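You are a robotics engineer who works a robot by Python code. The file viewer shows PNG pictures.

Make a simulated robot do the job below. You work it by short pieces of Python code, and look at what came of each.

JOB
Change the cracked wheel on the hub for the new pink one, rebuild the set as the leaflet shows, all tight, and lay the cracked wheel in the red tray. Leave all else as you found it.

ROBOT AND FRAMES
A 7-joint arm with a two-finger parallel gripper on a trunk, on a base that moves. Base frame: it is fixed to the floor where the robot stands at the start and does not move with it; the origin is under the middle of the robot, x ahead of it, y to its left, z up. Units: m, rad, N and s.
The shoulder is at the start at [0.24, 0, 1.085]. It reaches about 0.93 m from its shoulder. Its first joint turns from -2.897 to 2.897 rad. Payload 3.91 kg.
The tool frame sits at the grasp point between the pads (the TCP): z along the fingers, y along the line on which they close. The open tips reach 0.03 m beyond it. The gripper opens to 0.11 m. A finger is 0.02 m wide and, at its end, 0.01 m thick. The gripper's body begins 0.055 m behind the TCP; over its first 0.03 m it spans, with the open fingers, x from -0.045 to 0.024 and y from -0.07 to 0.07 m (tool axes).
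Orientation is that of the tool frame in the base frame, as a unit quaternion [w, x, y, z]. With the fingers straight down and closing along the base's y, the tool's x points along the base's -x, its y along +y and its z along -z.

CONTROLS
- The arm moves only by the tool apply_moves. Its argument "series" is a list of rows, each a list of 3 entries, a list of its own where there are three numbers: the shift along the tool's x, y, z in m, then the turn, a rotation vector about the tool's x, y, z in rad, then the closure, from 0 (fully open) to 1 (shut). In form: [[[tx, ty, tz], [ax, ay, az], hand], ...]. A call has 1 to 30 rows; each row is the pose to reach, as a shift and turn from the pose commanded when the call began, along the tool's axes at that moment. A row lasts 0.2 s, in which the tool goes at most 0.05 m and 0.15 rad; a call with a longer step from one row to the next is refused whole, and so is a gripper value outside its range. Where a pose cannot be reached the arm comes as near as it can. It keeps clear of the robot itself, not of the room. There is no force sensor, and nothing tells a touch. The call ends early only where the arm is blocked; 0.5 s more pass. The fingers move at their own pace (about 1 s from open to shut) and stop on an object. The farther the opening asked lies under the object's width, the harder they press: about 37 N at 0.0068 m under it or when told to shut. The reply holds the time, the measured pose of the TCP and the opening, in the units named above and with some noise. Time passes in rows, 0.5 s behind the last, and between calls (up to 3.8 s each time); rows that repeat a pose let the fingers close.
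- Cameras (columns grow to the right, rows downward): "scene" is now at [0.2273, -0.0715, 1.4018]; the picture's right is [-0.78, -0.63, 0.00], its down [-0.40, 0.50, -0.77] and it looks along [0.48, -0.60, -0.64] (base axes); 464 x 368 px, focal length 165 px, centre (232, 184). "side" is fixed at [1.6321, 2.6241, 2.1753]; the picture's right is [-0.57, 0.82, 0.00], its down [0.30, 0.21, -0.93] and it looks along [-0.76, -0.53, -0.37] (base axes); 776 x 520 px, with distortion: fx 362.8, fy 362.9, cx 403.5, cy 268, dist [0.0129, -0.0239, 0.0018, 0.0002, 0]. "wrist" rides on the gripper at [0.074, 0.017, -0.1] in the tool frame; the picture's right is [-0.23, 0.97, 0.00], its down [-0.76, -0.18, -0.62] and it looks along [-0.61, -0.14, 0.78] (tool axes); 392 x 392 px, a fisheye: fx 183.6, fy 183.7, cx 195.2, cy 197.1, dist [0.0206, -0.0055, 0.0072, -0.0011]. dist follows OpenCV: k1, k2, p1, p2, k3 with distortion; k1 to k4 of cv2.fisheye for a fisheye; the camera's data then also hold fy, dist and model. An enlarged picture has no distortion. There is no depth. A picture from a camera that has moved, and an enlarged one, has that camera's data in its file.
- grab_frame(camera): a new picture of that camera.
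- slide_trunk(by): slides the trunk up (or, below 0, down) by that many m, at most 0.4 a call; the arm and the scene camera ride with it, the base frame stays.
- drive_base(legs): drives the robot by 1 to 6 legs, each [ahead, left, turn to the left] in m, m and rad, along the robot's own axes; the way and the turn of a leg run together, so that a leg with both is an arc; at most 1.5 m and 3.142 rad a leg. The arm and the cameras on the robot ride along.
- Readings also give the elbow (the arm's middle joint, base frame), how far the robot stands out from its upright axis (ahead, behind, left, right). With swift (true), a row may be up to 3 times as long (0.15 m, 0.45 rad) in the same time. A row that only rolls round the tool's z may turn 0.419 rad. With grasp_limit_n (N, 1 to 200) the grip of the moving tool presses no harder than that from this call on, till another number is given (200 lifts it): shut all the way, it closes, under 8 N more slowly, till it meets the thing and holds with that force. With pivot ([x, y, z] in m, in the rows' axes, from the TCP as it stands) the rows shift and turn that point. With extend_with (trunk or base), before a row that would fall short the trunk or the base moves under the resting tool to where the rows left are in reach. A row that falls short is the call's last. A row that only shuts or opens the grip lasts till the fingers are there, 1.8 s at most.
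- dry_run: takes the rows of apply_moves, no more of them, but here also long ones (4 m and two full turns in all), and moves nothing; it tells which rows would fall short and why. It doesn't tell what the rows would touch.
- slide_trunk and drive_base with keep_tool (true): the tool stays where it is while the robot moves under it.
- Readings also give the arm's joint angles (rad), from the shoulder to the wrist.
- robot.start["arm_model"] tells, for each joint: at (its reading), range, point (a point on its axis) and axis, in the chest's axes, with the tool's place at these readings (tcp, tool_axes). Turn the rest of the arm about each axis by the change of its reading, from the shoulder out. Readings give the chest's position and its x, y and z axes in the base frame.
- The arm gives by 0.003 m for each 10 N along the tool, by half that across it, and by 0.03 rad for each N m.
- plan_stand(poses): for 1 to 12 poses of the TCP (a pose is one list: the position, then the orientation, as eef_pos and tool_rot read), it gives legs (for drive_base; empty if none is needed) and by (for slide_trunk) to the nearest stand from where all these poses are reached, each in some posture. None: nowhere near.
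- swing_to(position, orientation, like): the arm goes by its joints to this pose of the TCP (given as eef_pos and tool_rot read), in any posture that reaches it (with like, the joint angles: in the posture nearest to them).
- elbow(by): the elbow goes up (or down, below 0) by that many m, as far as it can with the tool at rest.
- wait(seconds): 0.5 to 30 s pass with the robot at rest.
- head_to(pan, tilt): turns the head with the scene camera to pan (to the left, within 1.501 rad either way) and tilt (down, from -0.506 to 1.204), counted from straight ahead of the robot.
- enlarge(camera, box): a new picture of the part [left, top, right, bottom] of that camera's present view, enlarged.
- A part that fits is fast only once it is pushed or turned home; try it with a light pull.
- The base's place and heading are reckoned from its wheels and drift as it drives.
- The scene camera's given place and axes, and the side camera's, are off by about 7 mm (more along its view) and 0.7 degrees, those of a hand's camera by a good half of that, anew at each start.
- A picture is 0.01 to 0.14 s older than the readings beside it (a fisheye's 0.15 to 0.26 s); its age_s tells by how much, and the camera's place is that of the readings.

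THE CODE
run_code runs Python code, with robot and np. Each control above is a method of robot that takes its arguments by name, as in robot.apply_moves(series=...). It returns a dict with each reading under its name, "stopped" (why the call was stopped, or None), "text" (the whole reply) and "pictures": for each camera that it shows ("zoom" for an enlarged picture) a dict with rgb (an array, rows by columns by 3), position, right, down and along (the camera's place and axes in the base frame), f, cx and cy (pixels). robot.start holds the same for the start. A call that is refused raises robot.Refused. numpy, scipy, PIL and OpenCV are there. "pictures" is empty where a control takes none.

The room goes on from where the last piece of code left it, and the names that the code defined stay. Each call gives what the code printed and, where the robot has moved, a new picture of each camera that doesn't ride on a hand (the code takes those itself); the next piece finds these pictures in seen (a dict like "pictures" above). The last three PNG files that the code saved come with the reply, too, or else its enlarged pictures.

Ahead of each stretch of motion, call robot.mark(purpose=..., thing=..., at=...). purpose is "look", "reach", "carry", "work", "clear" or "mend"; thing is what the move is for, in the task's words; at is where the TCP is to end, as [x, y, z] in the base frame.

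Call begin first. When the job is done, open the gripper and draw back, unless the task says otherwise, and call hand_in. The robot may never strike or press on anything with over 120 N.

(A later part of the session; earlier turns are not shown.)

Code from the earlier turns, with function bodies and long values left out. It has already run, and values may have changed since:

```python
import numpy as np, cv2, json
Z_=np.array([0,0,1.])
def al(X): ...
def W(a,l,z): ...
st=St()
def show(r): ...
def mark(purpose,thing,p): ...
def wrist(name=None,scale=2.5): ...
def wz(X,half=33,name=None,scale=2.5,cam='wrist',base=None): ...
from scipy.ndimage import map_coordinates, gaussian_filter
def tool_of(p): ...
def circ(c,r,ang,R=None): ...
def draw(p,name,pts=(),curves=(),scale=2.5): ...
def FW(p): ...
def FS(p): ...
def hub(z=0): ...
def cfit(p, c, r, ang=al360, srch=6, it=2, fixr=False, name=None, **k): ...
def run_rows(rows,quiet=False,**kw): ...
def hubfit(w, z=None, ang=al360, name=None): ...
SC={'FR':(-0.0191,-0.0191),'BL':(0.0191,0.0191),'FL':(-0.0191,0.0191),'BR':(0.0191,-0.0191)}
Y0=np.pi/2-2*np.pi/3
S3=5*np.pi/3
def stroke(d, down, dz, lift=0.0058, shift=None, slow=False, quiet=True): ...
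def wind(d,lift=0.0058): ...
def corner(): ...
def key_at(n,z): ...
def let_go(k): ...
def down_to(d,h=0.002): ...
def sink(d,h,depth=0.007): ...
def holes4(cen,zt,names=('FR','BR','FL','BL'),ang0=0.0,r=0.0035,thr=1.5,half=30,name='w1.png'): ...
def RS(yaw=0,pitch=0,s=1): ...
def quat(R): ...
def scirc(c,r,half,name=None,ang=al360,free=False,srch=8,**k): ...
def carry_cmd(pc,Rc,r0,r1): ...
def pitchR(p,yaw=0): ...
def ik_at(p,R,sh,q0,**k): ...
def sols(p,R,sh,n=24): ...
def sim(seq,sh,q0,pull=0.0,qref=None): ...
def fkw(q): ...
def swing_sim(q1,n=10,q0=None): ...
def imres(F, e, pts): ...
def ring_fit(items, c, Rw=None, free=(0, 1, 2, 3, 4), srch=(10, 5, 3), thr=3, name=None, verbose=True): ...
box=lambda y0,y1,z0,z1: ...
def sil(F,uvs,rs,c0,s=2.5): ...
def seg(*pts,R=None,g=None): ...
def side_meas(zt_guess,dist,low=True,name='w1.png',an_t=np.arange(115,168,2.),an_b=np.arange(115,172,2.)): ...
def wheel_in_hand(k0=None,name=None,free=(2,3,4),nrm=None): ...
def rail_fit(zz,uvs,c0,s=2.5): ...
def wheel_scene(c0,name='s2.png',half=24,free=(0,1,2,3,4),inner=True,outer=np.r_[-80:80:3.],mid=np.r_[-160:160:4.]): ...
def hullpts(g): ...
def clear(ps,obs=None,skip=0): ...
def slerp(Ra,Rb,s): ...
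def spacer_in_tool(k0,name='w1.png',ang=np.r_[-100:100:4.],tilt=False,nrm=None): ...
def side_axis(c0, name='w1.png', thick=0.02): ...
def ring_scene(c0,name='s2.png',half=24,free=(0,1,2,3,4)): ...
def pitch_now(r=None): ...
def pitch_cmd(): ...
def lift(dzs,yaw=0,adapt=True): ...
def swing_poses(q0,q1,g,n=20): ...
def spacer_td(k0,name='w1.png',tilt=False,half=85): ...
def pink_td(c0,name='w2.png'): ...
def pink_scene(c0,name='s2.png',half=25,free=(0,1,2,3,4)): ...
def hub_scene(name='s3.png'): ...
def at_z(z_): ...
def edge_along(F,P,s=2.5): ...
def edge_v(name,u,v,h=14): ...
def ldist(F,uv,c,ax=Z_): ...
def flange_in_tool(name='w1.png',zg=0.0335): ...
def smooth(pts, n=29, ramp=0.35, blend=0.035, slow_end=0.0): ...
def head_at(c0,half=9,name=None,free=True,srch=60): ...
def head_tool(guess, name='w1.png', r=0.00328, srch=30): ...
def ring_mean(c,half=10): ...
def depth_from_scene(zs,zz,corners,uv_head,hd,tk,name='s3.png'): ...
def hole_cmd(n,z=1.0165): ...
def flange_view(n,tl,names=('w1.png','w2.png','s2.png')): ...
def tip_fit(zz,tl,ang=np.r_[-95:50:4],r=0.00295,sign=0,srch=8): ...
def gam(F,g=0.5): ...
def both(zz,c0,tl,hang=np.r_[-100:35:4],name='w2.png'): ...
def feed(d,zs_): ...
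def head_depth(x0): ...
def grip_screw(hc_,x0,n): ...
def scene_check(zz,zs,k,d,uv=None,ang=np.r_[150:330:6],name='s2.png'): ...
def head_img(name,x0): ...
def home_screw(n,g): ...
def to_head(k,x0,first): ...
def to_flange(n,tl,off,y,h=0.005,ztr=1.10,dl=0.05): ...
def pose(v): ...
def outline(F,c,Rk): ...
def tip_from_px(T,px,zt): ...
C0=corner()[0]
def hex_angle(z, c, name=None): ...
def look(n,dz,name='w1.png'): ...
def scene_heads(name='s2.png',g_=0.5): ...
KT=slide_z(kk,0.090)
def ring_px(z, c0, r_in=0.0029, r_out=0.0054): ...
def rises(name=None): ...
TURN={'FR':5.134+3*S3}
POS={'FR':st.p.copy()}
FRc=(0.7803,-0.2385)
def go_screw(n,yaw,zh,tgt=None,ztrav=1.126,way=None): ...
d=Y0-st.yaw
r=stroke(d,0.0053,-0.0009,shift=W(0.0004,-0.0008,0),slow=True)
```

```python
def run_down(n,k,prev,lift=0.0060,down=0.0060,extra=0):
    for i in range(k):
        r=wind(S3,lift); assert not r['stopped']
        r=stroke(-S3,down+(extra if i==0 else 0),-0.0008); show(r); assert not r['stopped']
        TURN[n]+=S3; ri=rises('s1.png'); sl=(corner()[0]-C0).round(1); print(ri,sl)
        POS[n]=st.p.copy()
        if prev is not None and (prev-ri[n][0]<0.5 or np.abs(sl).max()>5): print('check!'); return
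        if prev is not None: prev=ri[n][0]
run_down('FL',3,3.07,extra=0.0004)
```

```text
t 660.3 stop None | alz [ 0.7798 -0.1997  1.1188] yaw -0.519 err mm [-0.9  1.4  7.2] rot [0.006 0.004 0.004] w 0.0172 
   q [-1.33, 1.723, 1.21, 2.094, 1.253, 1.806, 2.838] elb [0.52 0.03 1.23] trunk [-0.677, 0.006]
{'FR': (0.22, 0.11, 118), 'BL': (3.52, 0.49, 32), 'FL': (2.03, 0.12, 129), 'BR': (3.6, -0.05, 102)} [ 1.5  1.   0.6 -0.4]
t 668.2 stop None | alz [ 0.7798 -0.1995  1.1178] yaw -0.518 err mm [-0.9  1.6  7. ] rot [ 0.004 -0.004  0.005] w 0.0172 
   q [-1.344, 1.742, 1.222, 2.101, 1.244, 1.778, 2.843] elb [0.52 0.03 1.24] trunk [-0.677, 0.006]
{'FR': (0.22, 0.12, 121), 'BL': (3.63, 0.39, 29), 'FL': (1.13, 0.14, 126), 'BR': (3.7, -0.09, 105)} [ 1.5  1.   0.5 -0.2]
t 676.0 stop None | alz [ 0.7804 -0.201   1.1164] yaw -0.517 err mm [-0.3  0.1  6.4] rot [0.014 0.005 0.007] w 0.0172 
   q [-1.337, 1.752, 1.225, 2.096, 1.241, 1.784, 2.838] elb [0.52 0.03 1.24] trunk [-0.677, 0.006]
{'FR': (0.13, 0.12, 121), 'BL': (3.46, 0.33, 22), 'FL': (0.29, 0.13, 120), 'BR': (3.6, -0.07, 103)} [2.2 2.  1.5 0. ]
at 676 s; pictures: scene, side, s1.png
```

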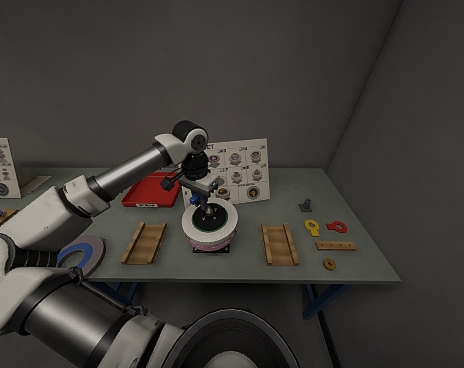

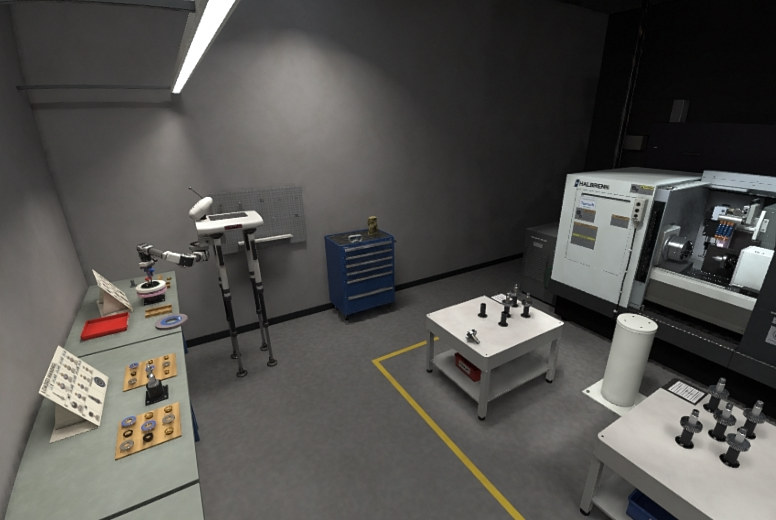

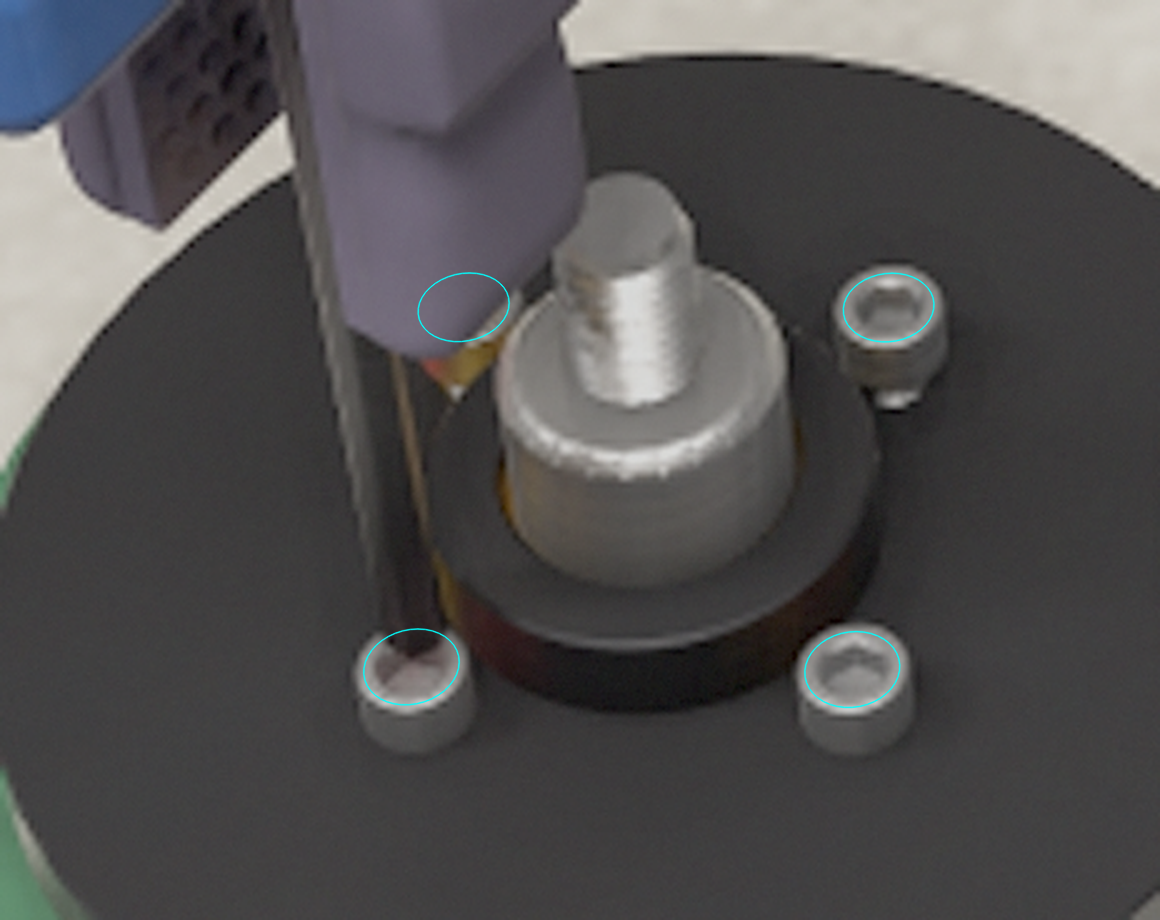

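```python
e,dy=look('FL',0.0006)
print(al(st.p), TURN)
```

```text
FL socket-tip mm [ 0.38 -1.55 -1.03] model [ 0.08 -2.1  -1.03] rise? 0.2 fit 0.05/20 white [ 0.799  -0.221   1.0098] tool-cmd [-0.3  0.4  7.2] tilt [0.0115 0.0037 0.0087]
corner at 42 deg: turn by -18.0 deg slip [ 2.2  2.   1.4 -0. ]
[ 0.7807 -0.2011  1.11  ] {'FR': 20.841963267948966, 'FL': 21.381562043547266}
at 676 s; pictures: w1.png
```

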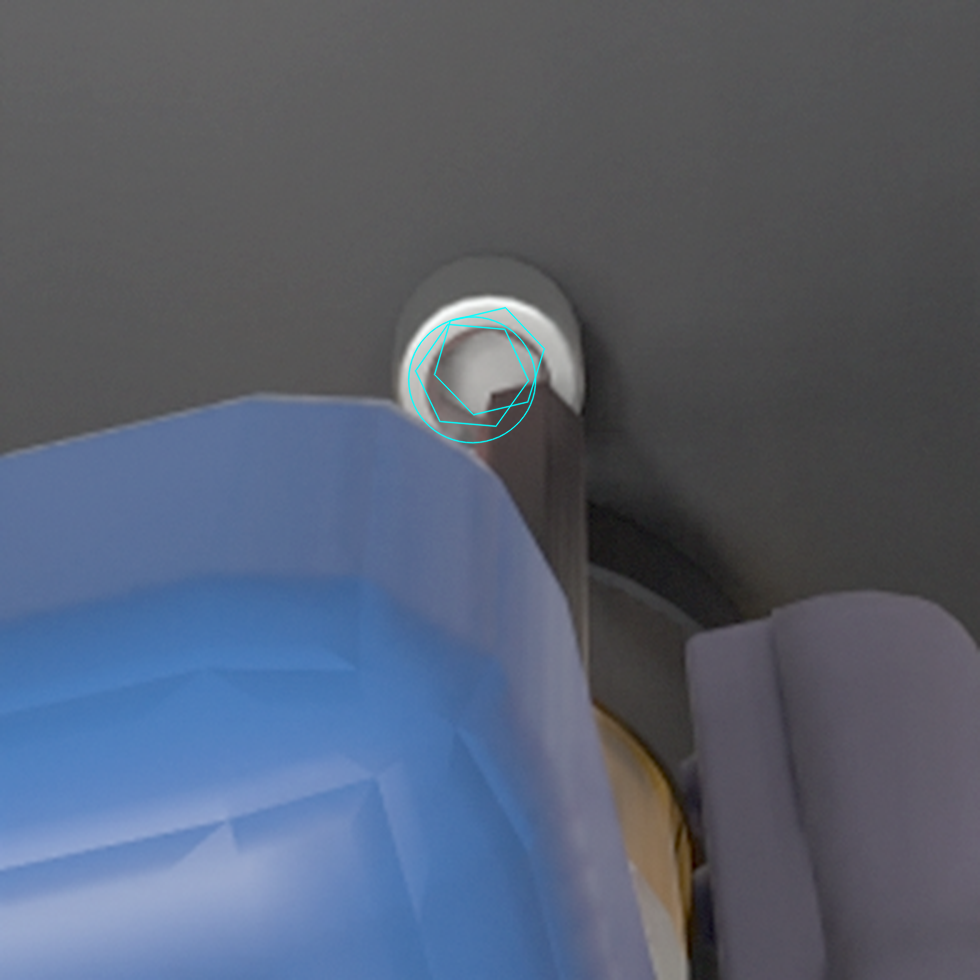

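```python
mark('work','socket screw',key_at('BL',1.1134))
FRc=(0.7803,-0.2388)
r=go_screw('BL',4.63,1.1205)
e,dy=look('BL',0.0039)
print(rises('s1.png'))
```

```text
t 680.3 stop None | alz [ 0.818  -0.1999  1.123 ] yaw -1.651 err mm [-0.5  0.7  2.5] rot [ 0.    -0.003  0.002] w 0.0172 
   q [-1.297, 1.895, 1.33, 1.97, 1.18, 1.653, -2.217] elb [0.53 0.01 1.28] trunk [-0.677, 0.006]
BL socket-tip mm [-1.29 -0.38 -4.61] model [-1.6  -0.72 -4.61] rise? 2.8 fit 0.02/34 white [ 0.7999 -0.2203  1.0083] tool-cmd [ 2.  -0.   2.1] tilt [ 0.0004 -0.0032  0.0032]
corner at 58 deg: turn by 2.7 deg slip [ 3.7  2.2  0.3 -3.9]
{'FR': (0.2, 0.14, 96), 'BL': (3.75, -0.02, 77), 'FL': (0.34, 0.15, 94), 'BR': (3.63, -0.06, 88)}
at 680 s; pictures: scene, side, w1.png, s1.png
```

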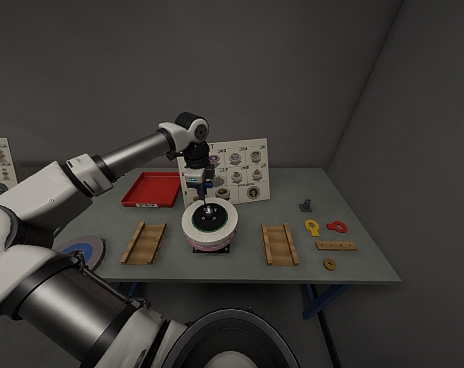

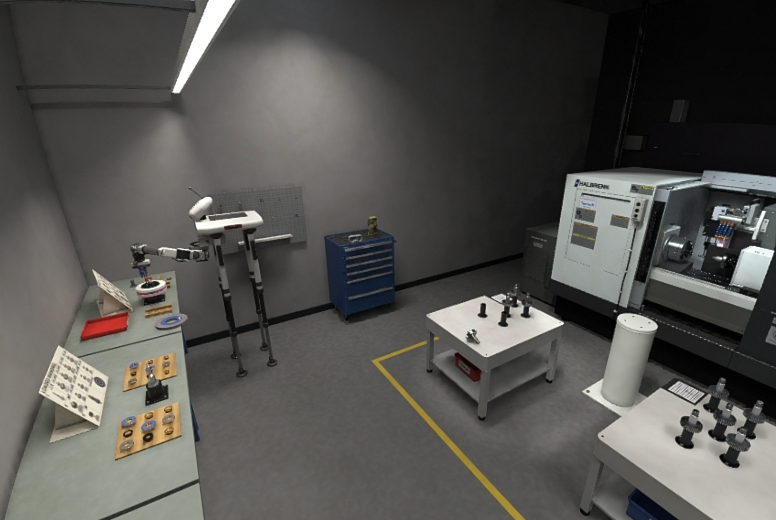

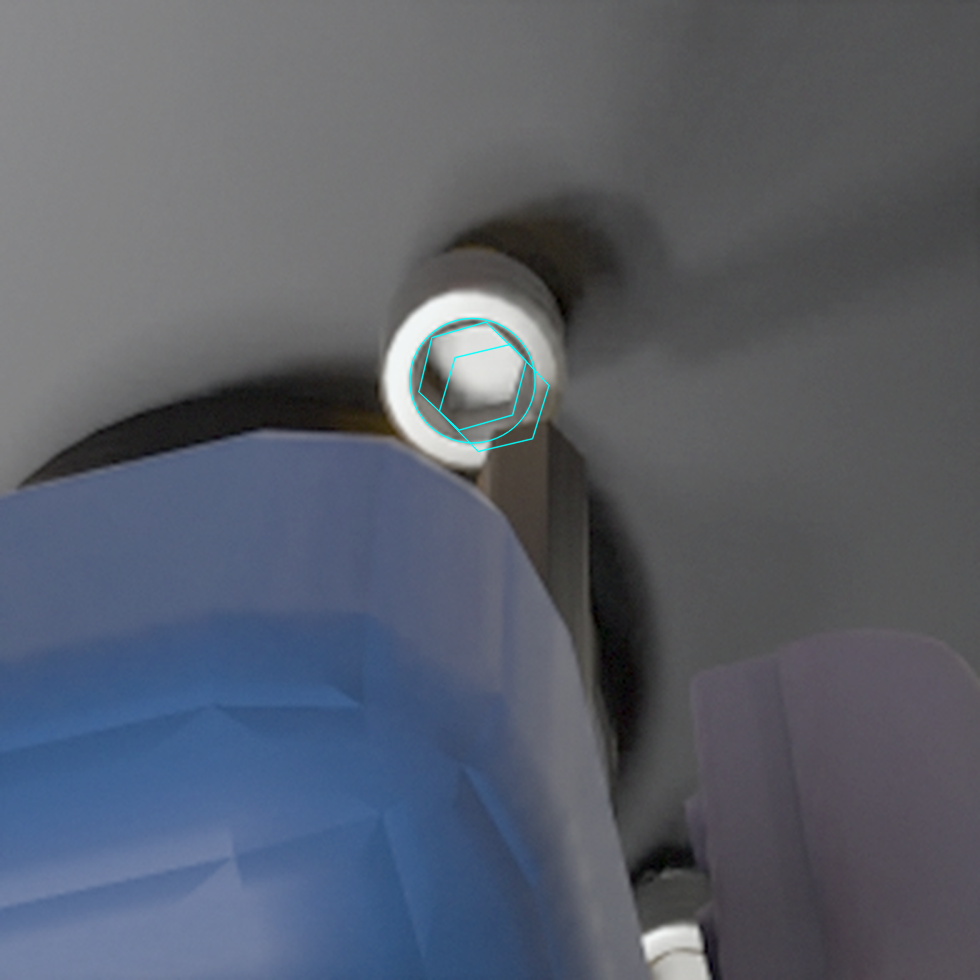

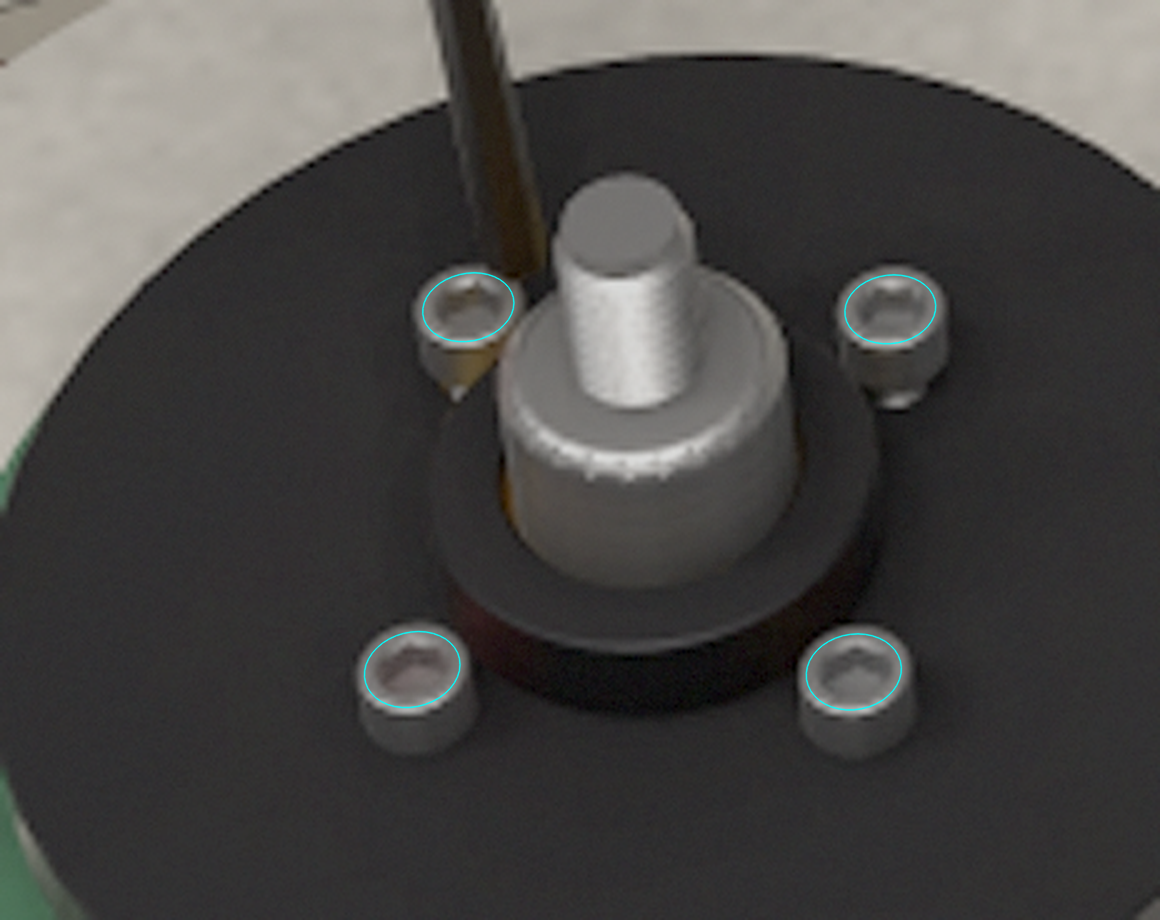

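```python
w=wrist(); t,R=tool_of(w); hb=hubfit(w); print(hb[0],al(hb[0]))
def tipfit(K0,name=None):
    # key's tip in the tool frame from the wrist picture: the three edges of its end and the shank's right edge
    w=wrist(); t,R=tool_of(w); z=wz(t+R@K0,8); F=FW(z); img=gaussian_filter(np.log(F['rgb'].astype(float).mean(2)+10),0.7)
    return t,R,z,F,img
t,R,z,F,img=tipfit(np.array([-0.0045,0.001,0.090]))
def keyc(t,R,K):
    ax=np.array([K[0],K[1],0.088]); ax/=np.linalg.norm(ax); ex=np.cross([0,1,0],ax); ex/=np.linalg.norm(ex); ey=np.cross(ax,ex)
    a=np.pi/2+np.arange(7)*np.pi/3; H=K+0.00289*(np.cos(a)[:,None]*ex+np.sin(a)[:,None]*ey)
    cur=[t+H@R.T]+[t+np.array([h,h-ax*0.03])@R.T for h in H[:6]]
    return cur
K=np.array([-0.0046,0.001,0.090])
draw(gam(F,0.5),'w1.png',curves=keyc(t,R,K))
zs=wz(t+R@K,7,cam='scene'); 
z0=wz(hub(1.01),30,cam='scene'); ref=cfit(FS(z0),W(0.8013,-0.218,1.0087),0.066,np.r_[60:300:4.],srch=5,it=3,fixr=True,sign=1)[0]
off=ref-hb[0]; print(al(off))
draw(gam(FS(zs),0.5),'s1.png',curves=keyc(t+off,R,K)+[circ(ref+W(*SC['BL'],0.0158+0.0039),0.005,np.linspace(0,6.29,50))])
```

```text
[ 0.6514 -0.5137  1.0083] [ 0.7999 -0.2203  1.0083]
[0.0015 0.0022 0.0004]
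at 680 s; pictures: w1.png, s1.png
```

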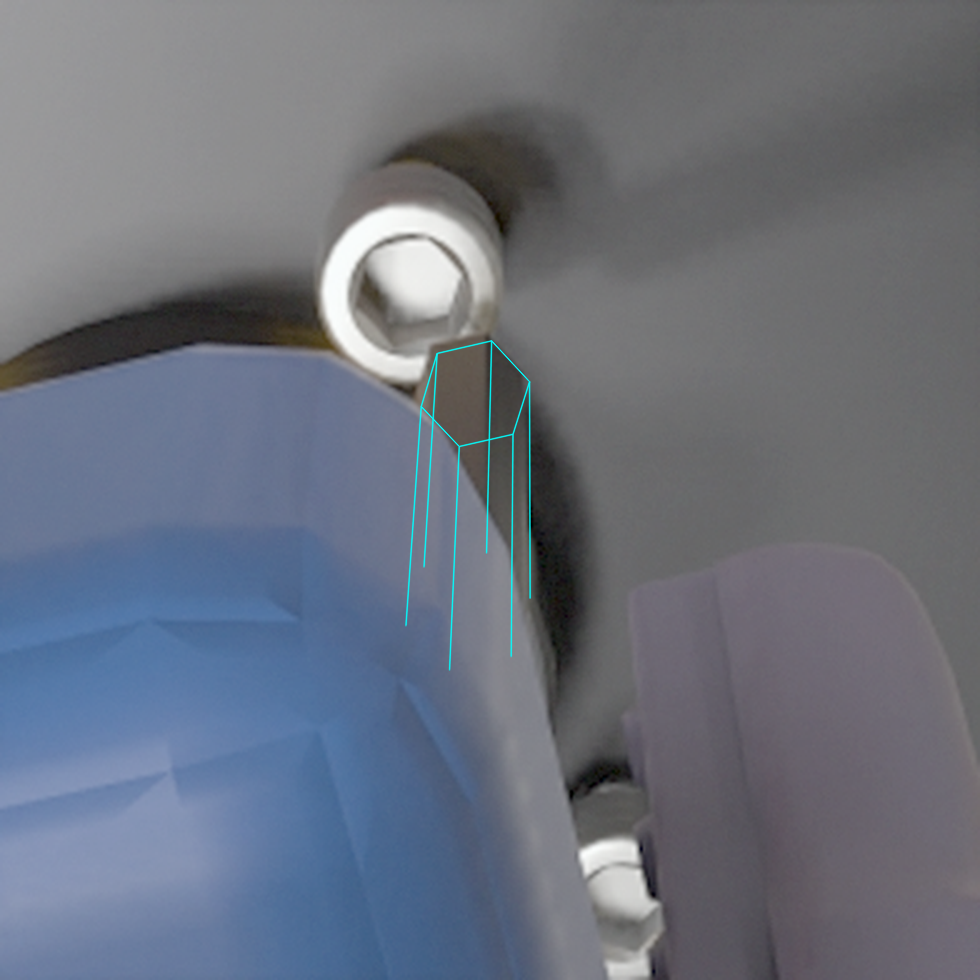

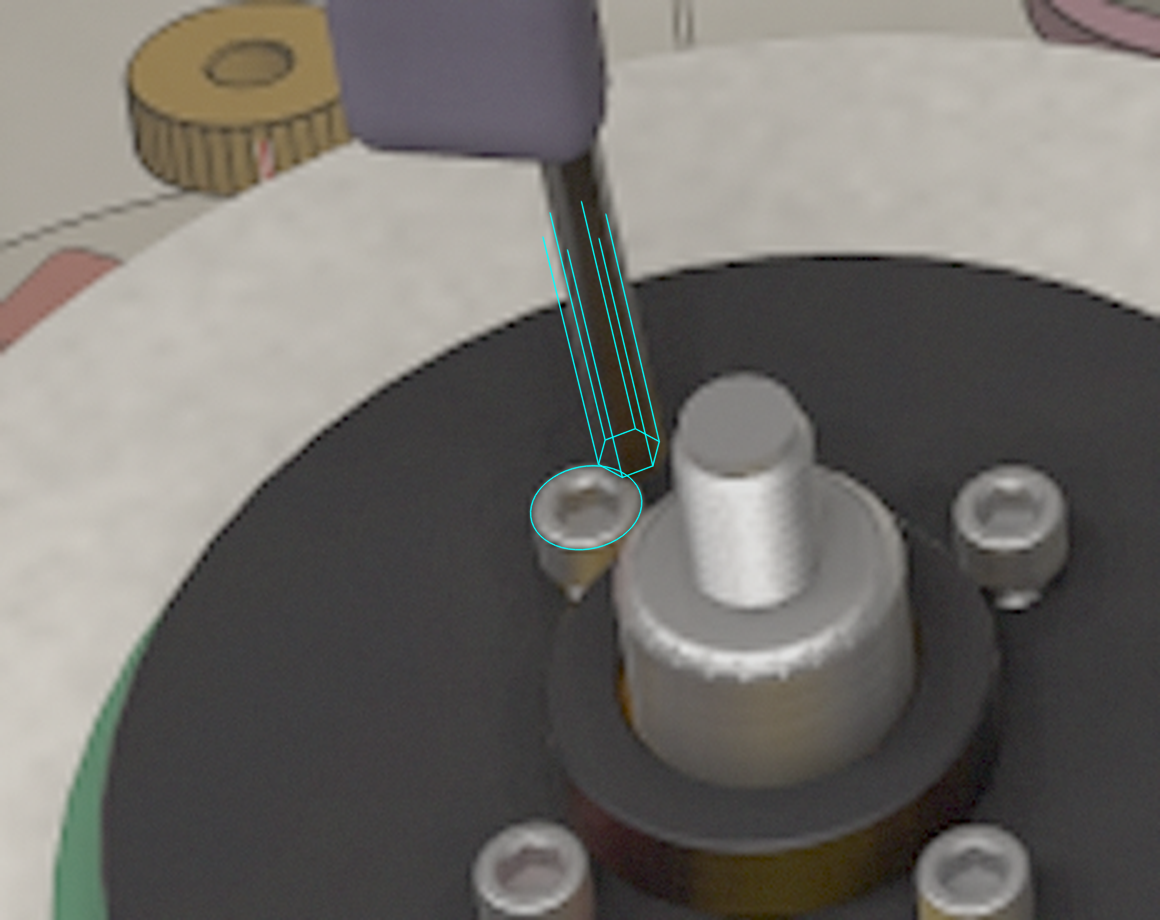

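```python
KT0=KT.copy(); KT=np.array([-0.0044,0.0008,0.090])
def nudge(dp,n=2,rep=2,dyaw=0,**kw):
    v=st.R.T@dp
    rows=[[[float(x) for x in v*(i+1)/n],[0,0,float(-dyaw*(i+1)/n)],st.g] for i in range(n)]; rows+=[rows[-1]]*rep
    r=run_rows(rows,**kw); st.yaw+=dyaw; return r
mark('mend','hex key',st.p+W(-0.0019,0.0043,-0.003))
r=nudge(W(-0.0019,0.0043,-0.003),dyaw=0.03)
e,dy=look('BL',0.0039); print(rises('s1.png'))
```

```text
t 681.1 stop None | alz [ 0.816  -0.1962  1.12  ] yaw -1.621 err mm [-0.6  0.1  2.5] rot [ 0.    -0.003  0.002] w 0.0172 
   q [-1.311, 1.894, 1.337, 1.977, 1.183, 1.644, -2.236] elb [0.52 0.01 1.28] trunk [-0.677, 0.006]
BL socket-tip mm [ 0.32 -0.22 -0.67] model [ 0.09 -0.7  -0.67] rise? 2.6 fit 0.02/33 white [ 0.7991 -0.2205  1.0101] tool-cmd [0.9 0.1 2.9] tilt [-0.0008 -0.0012  0.0019]
corner at 6 deg: turn by 9.0 deg slip [ 1.1  1.   0.9 -3.2]
{'FR': (0.2, 0.11, 96), 'BL': (3.78, 0.08, 88), 'FL': (0.31, 0.14, 93), 'BR': (3.65, -0.06, 86)}
at 681 s; pictures: scene, side, w1.png, s1.png
```

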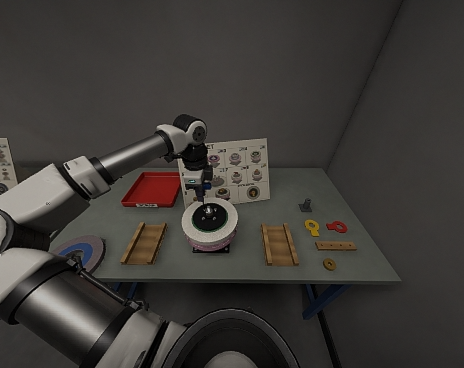

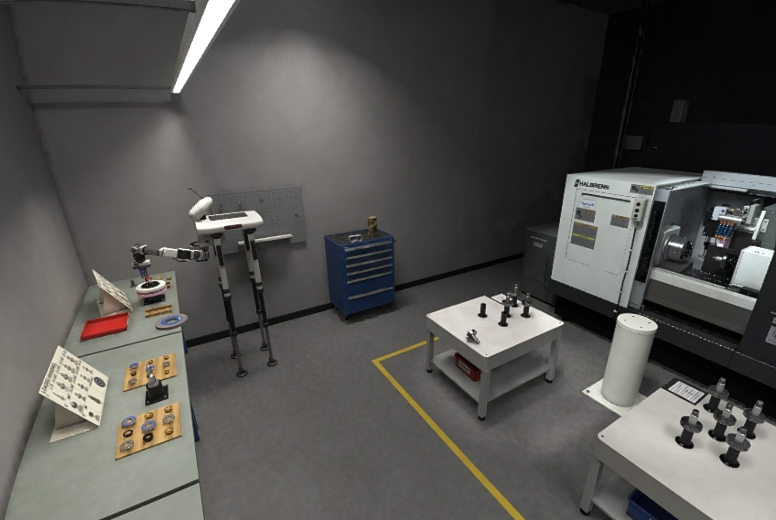

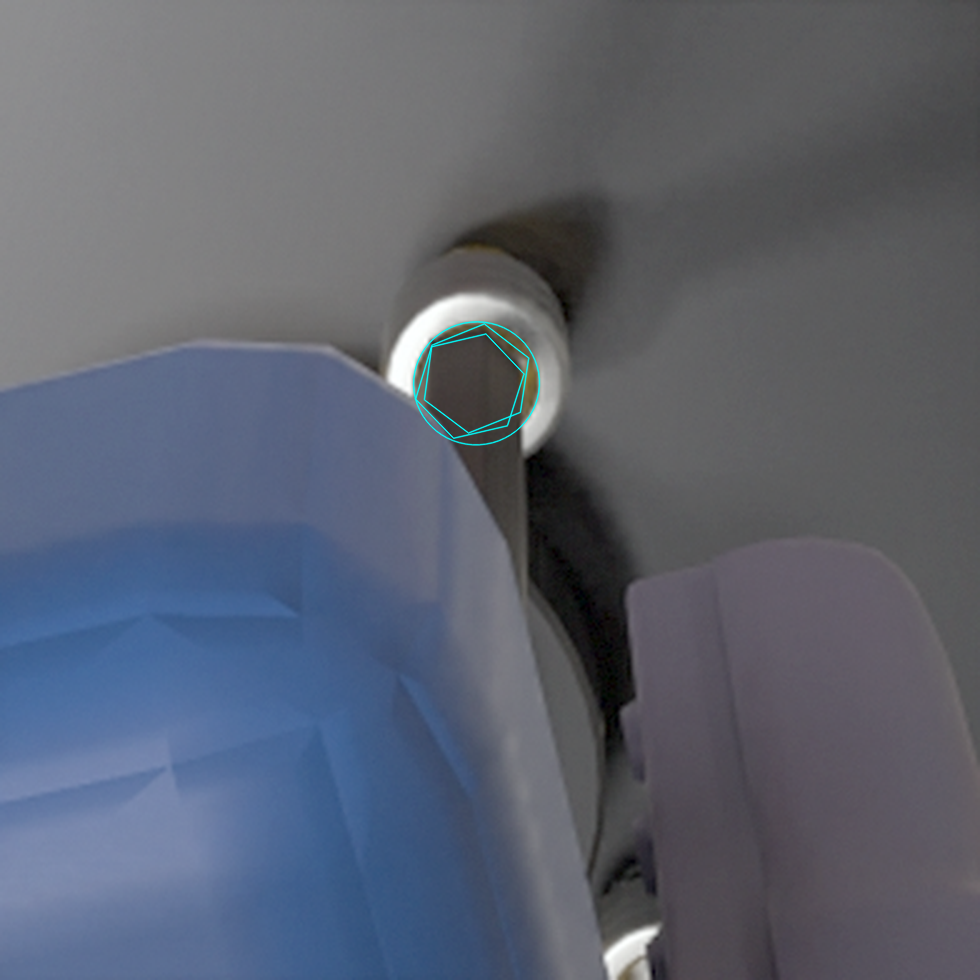

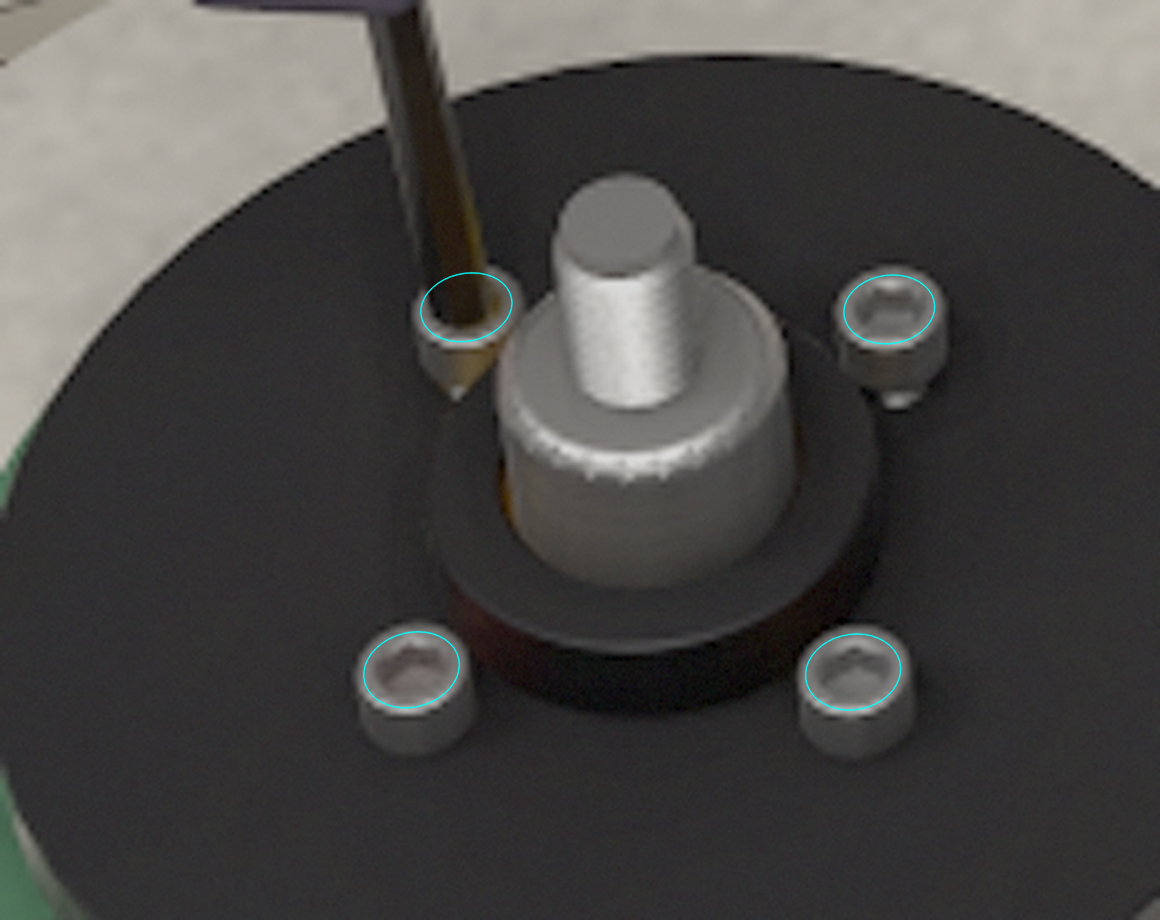

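```python
r=nudge(W(0.0002,-0.0004,-0.0042),n=3,rep=1)
e,dy=look('BL',0.0039); print(rises('s1.png'))
```

```text
t 682.0 stop None | alz [ 0.8169 -0.1966  1.1168] yaw -1.623 err mm [0.1 0.1 3.5] rot [ 0.    -0.003  0.001] w 0.0172 
   q [-1.309, 1.89, 1.344, 1.981, 1.189, 1.639, -2.236] elb [0.52 0.02 1.28] trunk [-0.677, 0.006]
BL socket-tip mm [-0.09  0.19  2.39] model [-0.39 -0.04  2.39] rise? 3.2 fit 0.01/31 white [ 0.7994 -0.2202  1.0103] tool-cmd [1.3 0.2 4.3] tilt [-0.0011 -0.0028  0.0016]
corner at 5 deg: turn by 8.0 deg slip [ 1.1  1.   0.9 -3.4]
{'FR': (0.16, 0.13, 96), 'BL': (3.75, 0.0, 92), 'FL': (0.29, 0.14, 93), 'BR': (3.61, -0.08, 85)}
at 682 s; pictures: scene, side, w1.png, s1.png
```

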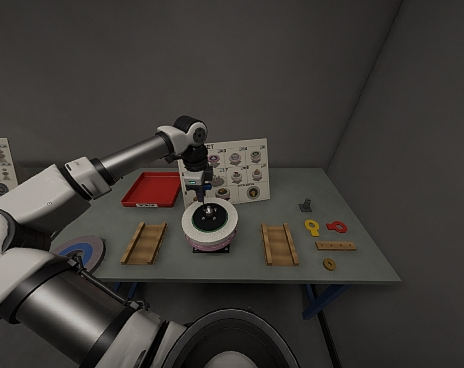

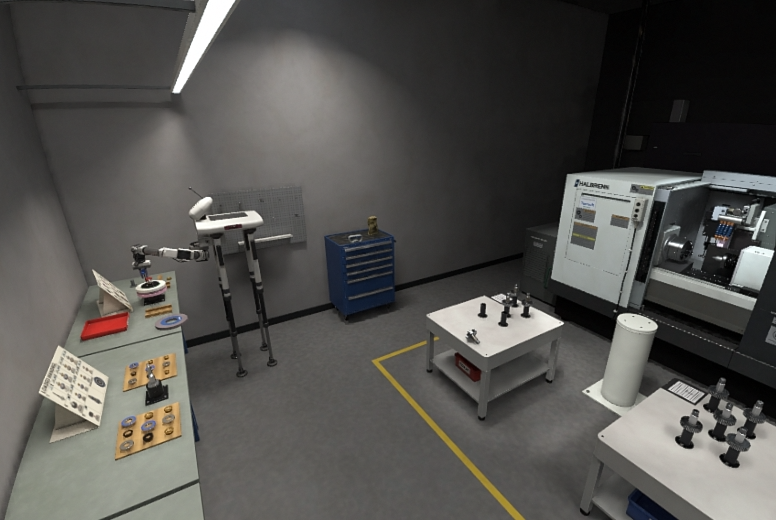

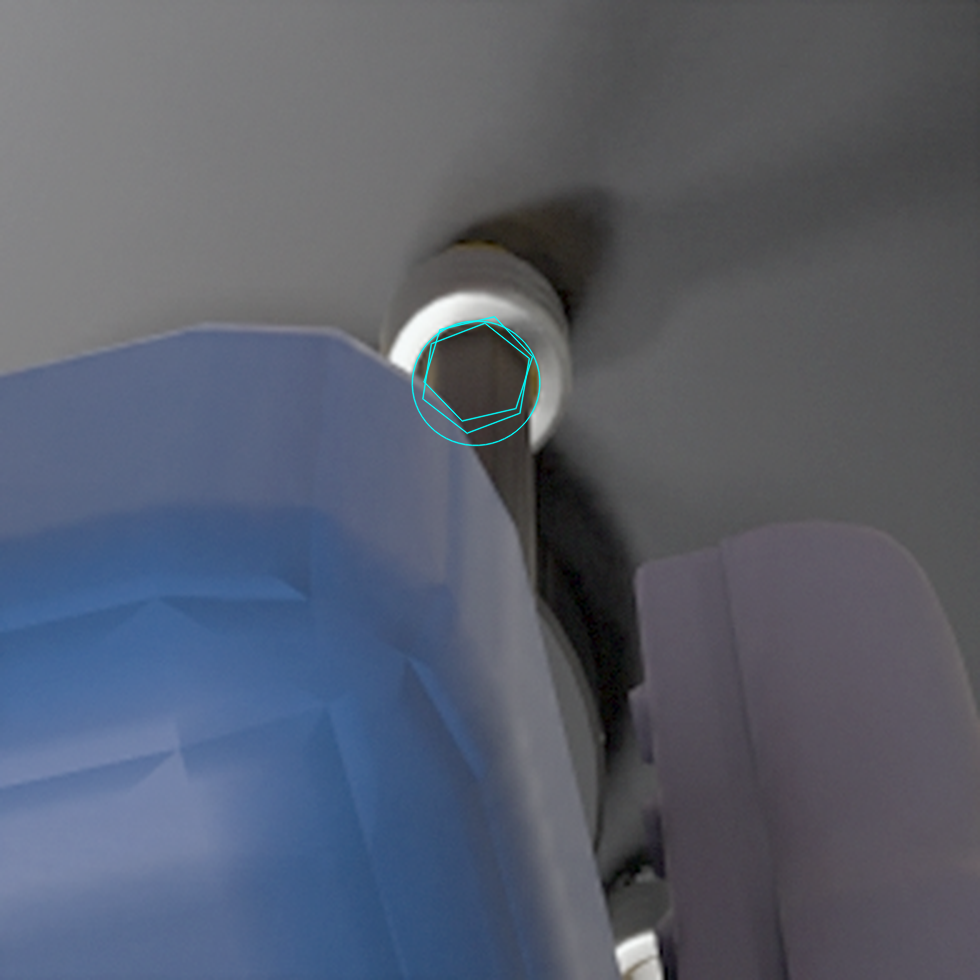

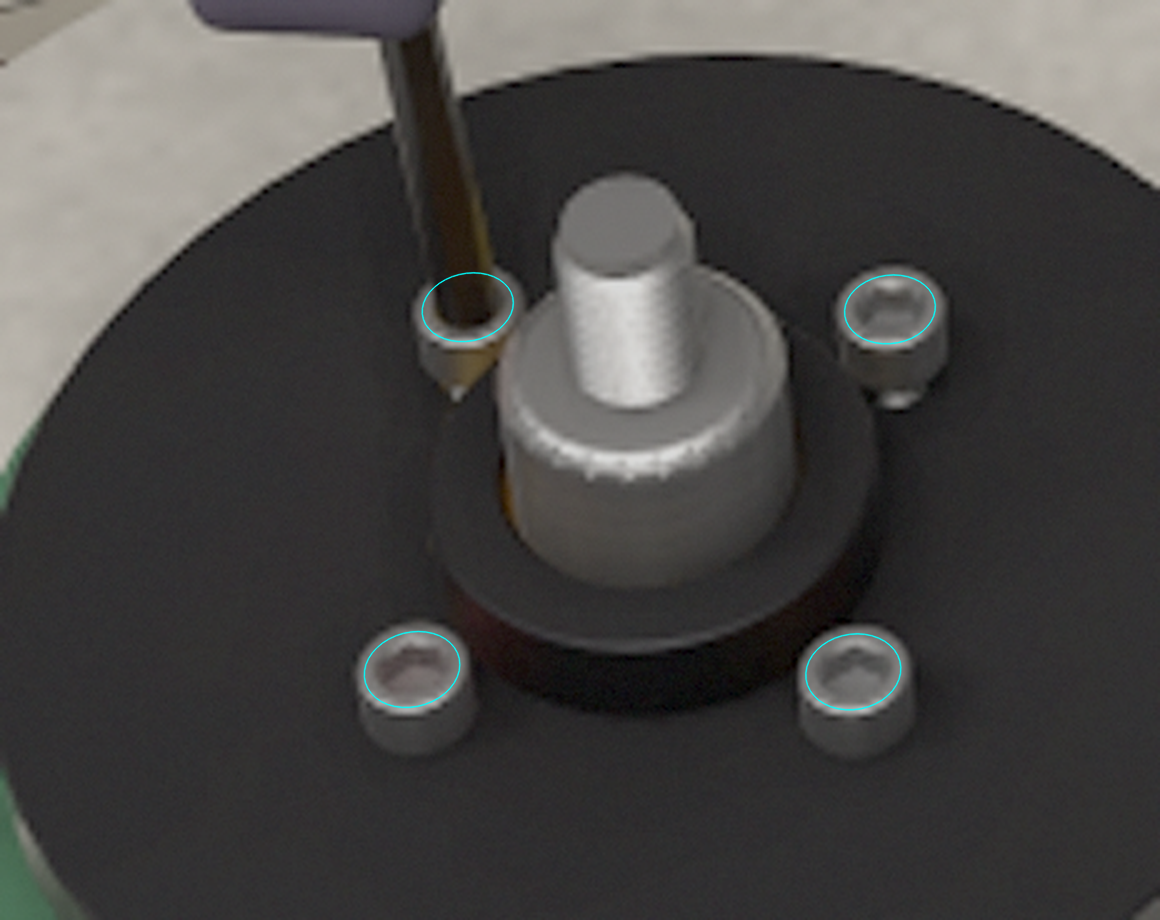

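```python
xs=[0.2,0.5,0.85,1.15,1.3,1.3,1.05,1.0,1.0]
rows=[[[-0.0044*s,0.0008*s,0.0],[0,0,0],1.0] for s in xs]
r=run_rows(rows)
KT=KT0.copy()
e,dy=look('BL',0.0039); print(rises('s1.png'), 'in tool axes',np.round(st.R.T@e*1000,2))
```

```text
t 683.9 stop None | alz [ 0.8167 -0.1996  1.1152] yaw -1.621 err mm [-0.7  1.5  1.9] rot [ 0.014 -0.005  0.002] w 0.0171 
   q [-1.299, 1.901, 1.347, 1.984, 1.192, 1.639, -2.251] elb [0.53 0.01 1.28] trunk [-0.677, 0.006]
BL socket-tip mm [ 0.19 -1.7   2.49] model [-0.13 -2.08  2.49] rise? 2.8 fit 0.01/33 white [ 0.7983 -0.2206  1.0094] tool-cmd [0.1 0.6 3.3] tilt [ 0.0115 -0.0024  0.0026]
corner at 48 deg: turn by -9.0 deg slip [-1.5 -1.2 -1.9 -4.2]
{'FR': (0.15, 0.12, 95), 'BL': (3.72, -0.0, 92), 'FL': (0.28, 0.12, 93), 'BR': (3.6, -0.09, 87)} in tool axes [-1.68  0.28 -2.49]
at 684 s; pictures: scene, side, w1.png, s1.png
```

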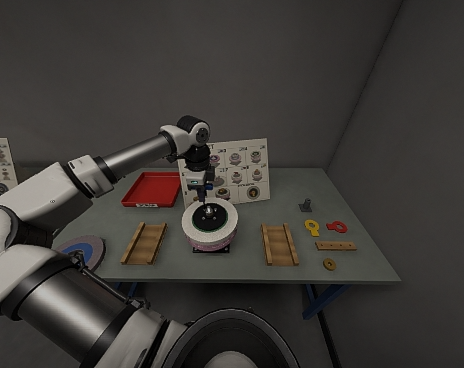

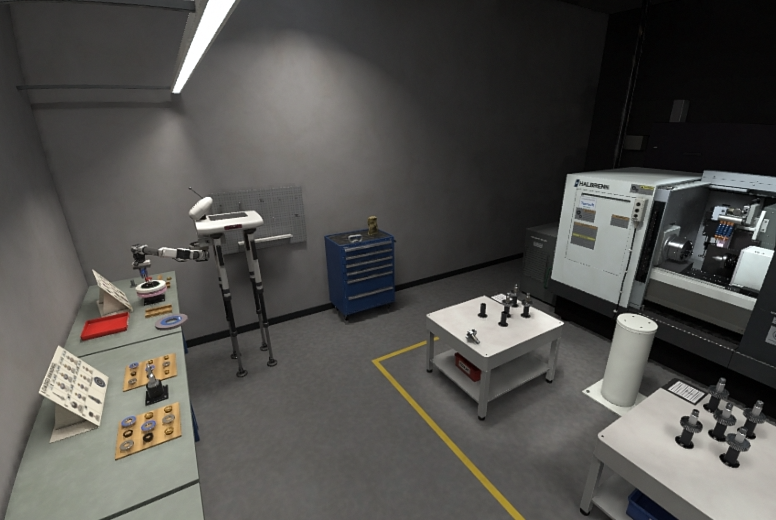

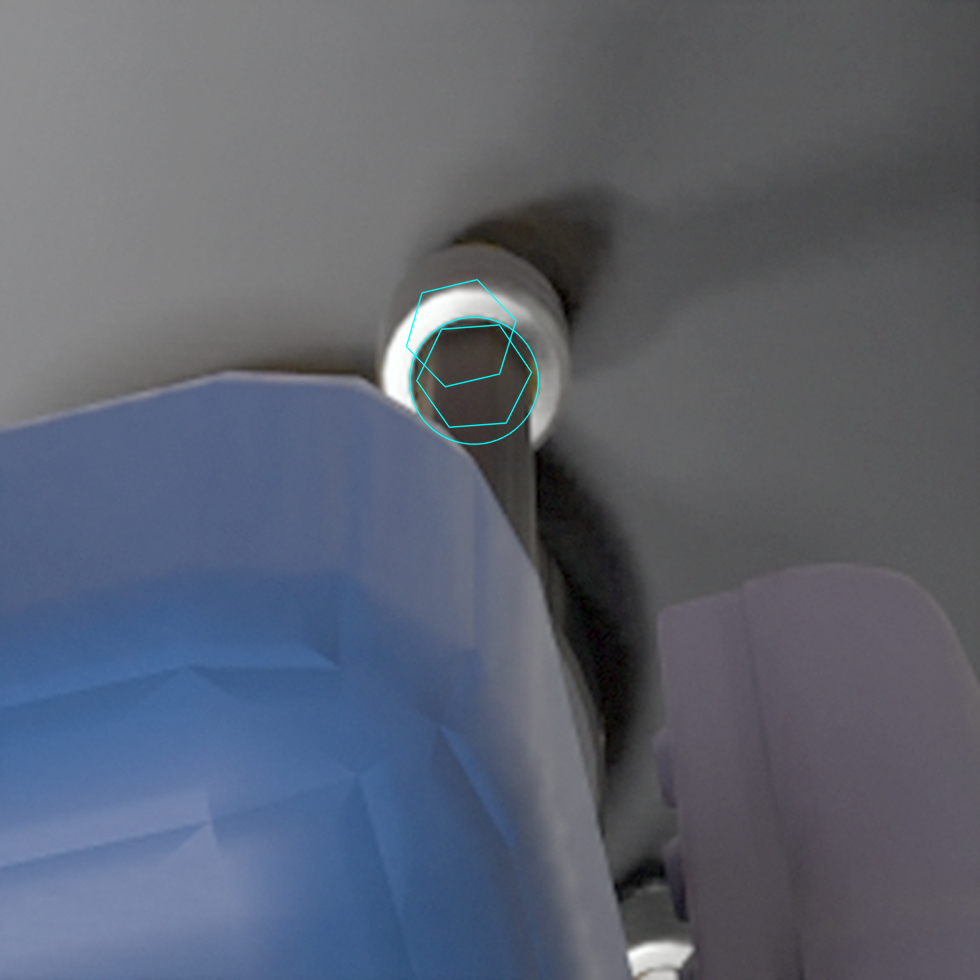

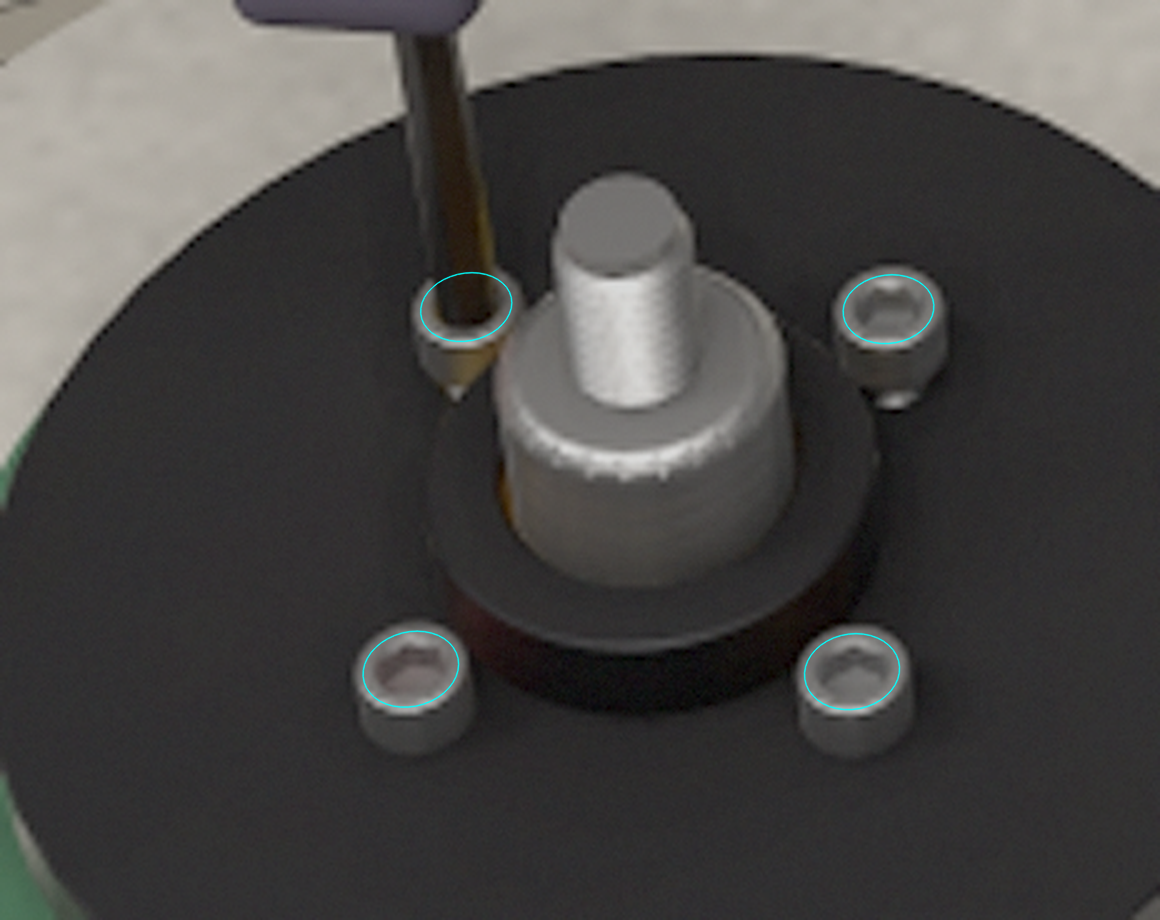

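```python
r=run_rows([[[-0.0003,0,0],[0,0,0],1.0]]*3,grasp_limit_n=6)
e,dy=look('BL',0.0039); print('in tool axes',np.round(st.R.T@e*1000,2))
```

```text
t 684.6 stop None | alz [ 0.8176 -0.2016  1.1151] yaw -1.621 err mm [ 0.3 -0.1  1.8] rot [-0.001 -0.004  0.002] w 0.0174 
   q [-1.302, 1.894, 1.344, 1.984, 1.187, 1.634, -2.25] elb [0.53 0.01 1.28] trunk [-0.677, 0.006]
BL socket-tip mm [0.15 0.61 2.42] model [-0.07  0.3   2.42] rise? 3.0 fit 0.01/34 white [ 0.7998 -0.2208  1.0094] tool-cmd [ 1.2 -0.6  3.3] tilt [-0.0009 -0.0067  0.002 ]
corner at 55 deg: turn by -2.0 deg slip [-3.6 -4.5 -5.1 -6.5]
in tool axes [ 0.62  0.12 -2.42]
at 685 s; pictures: scene, side, w1.png
```

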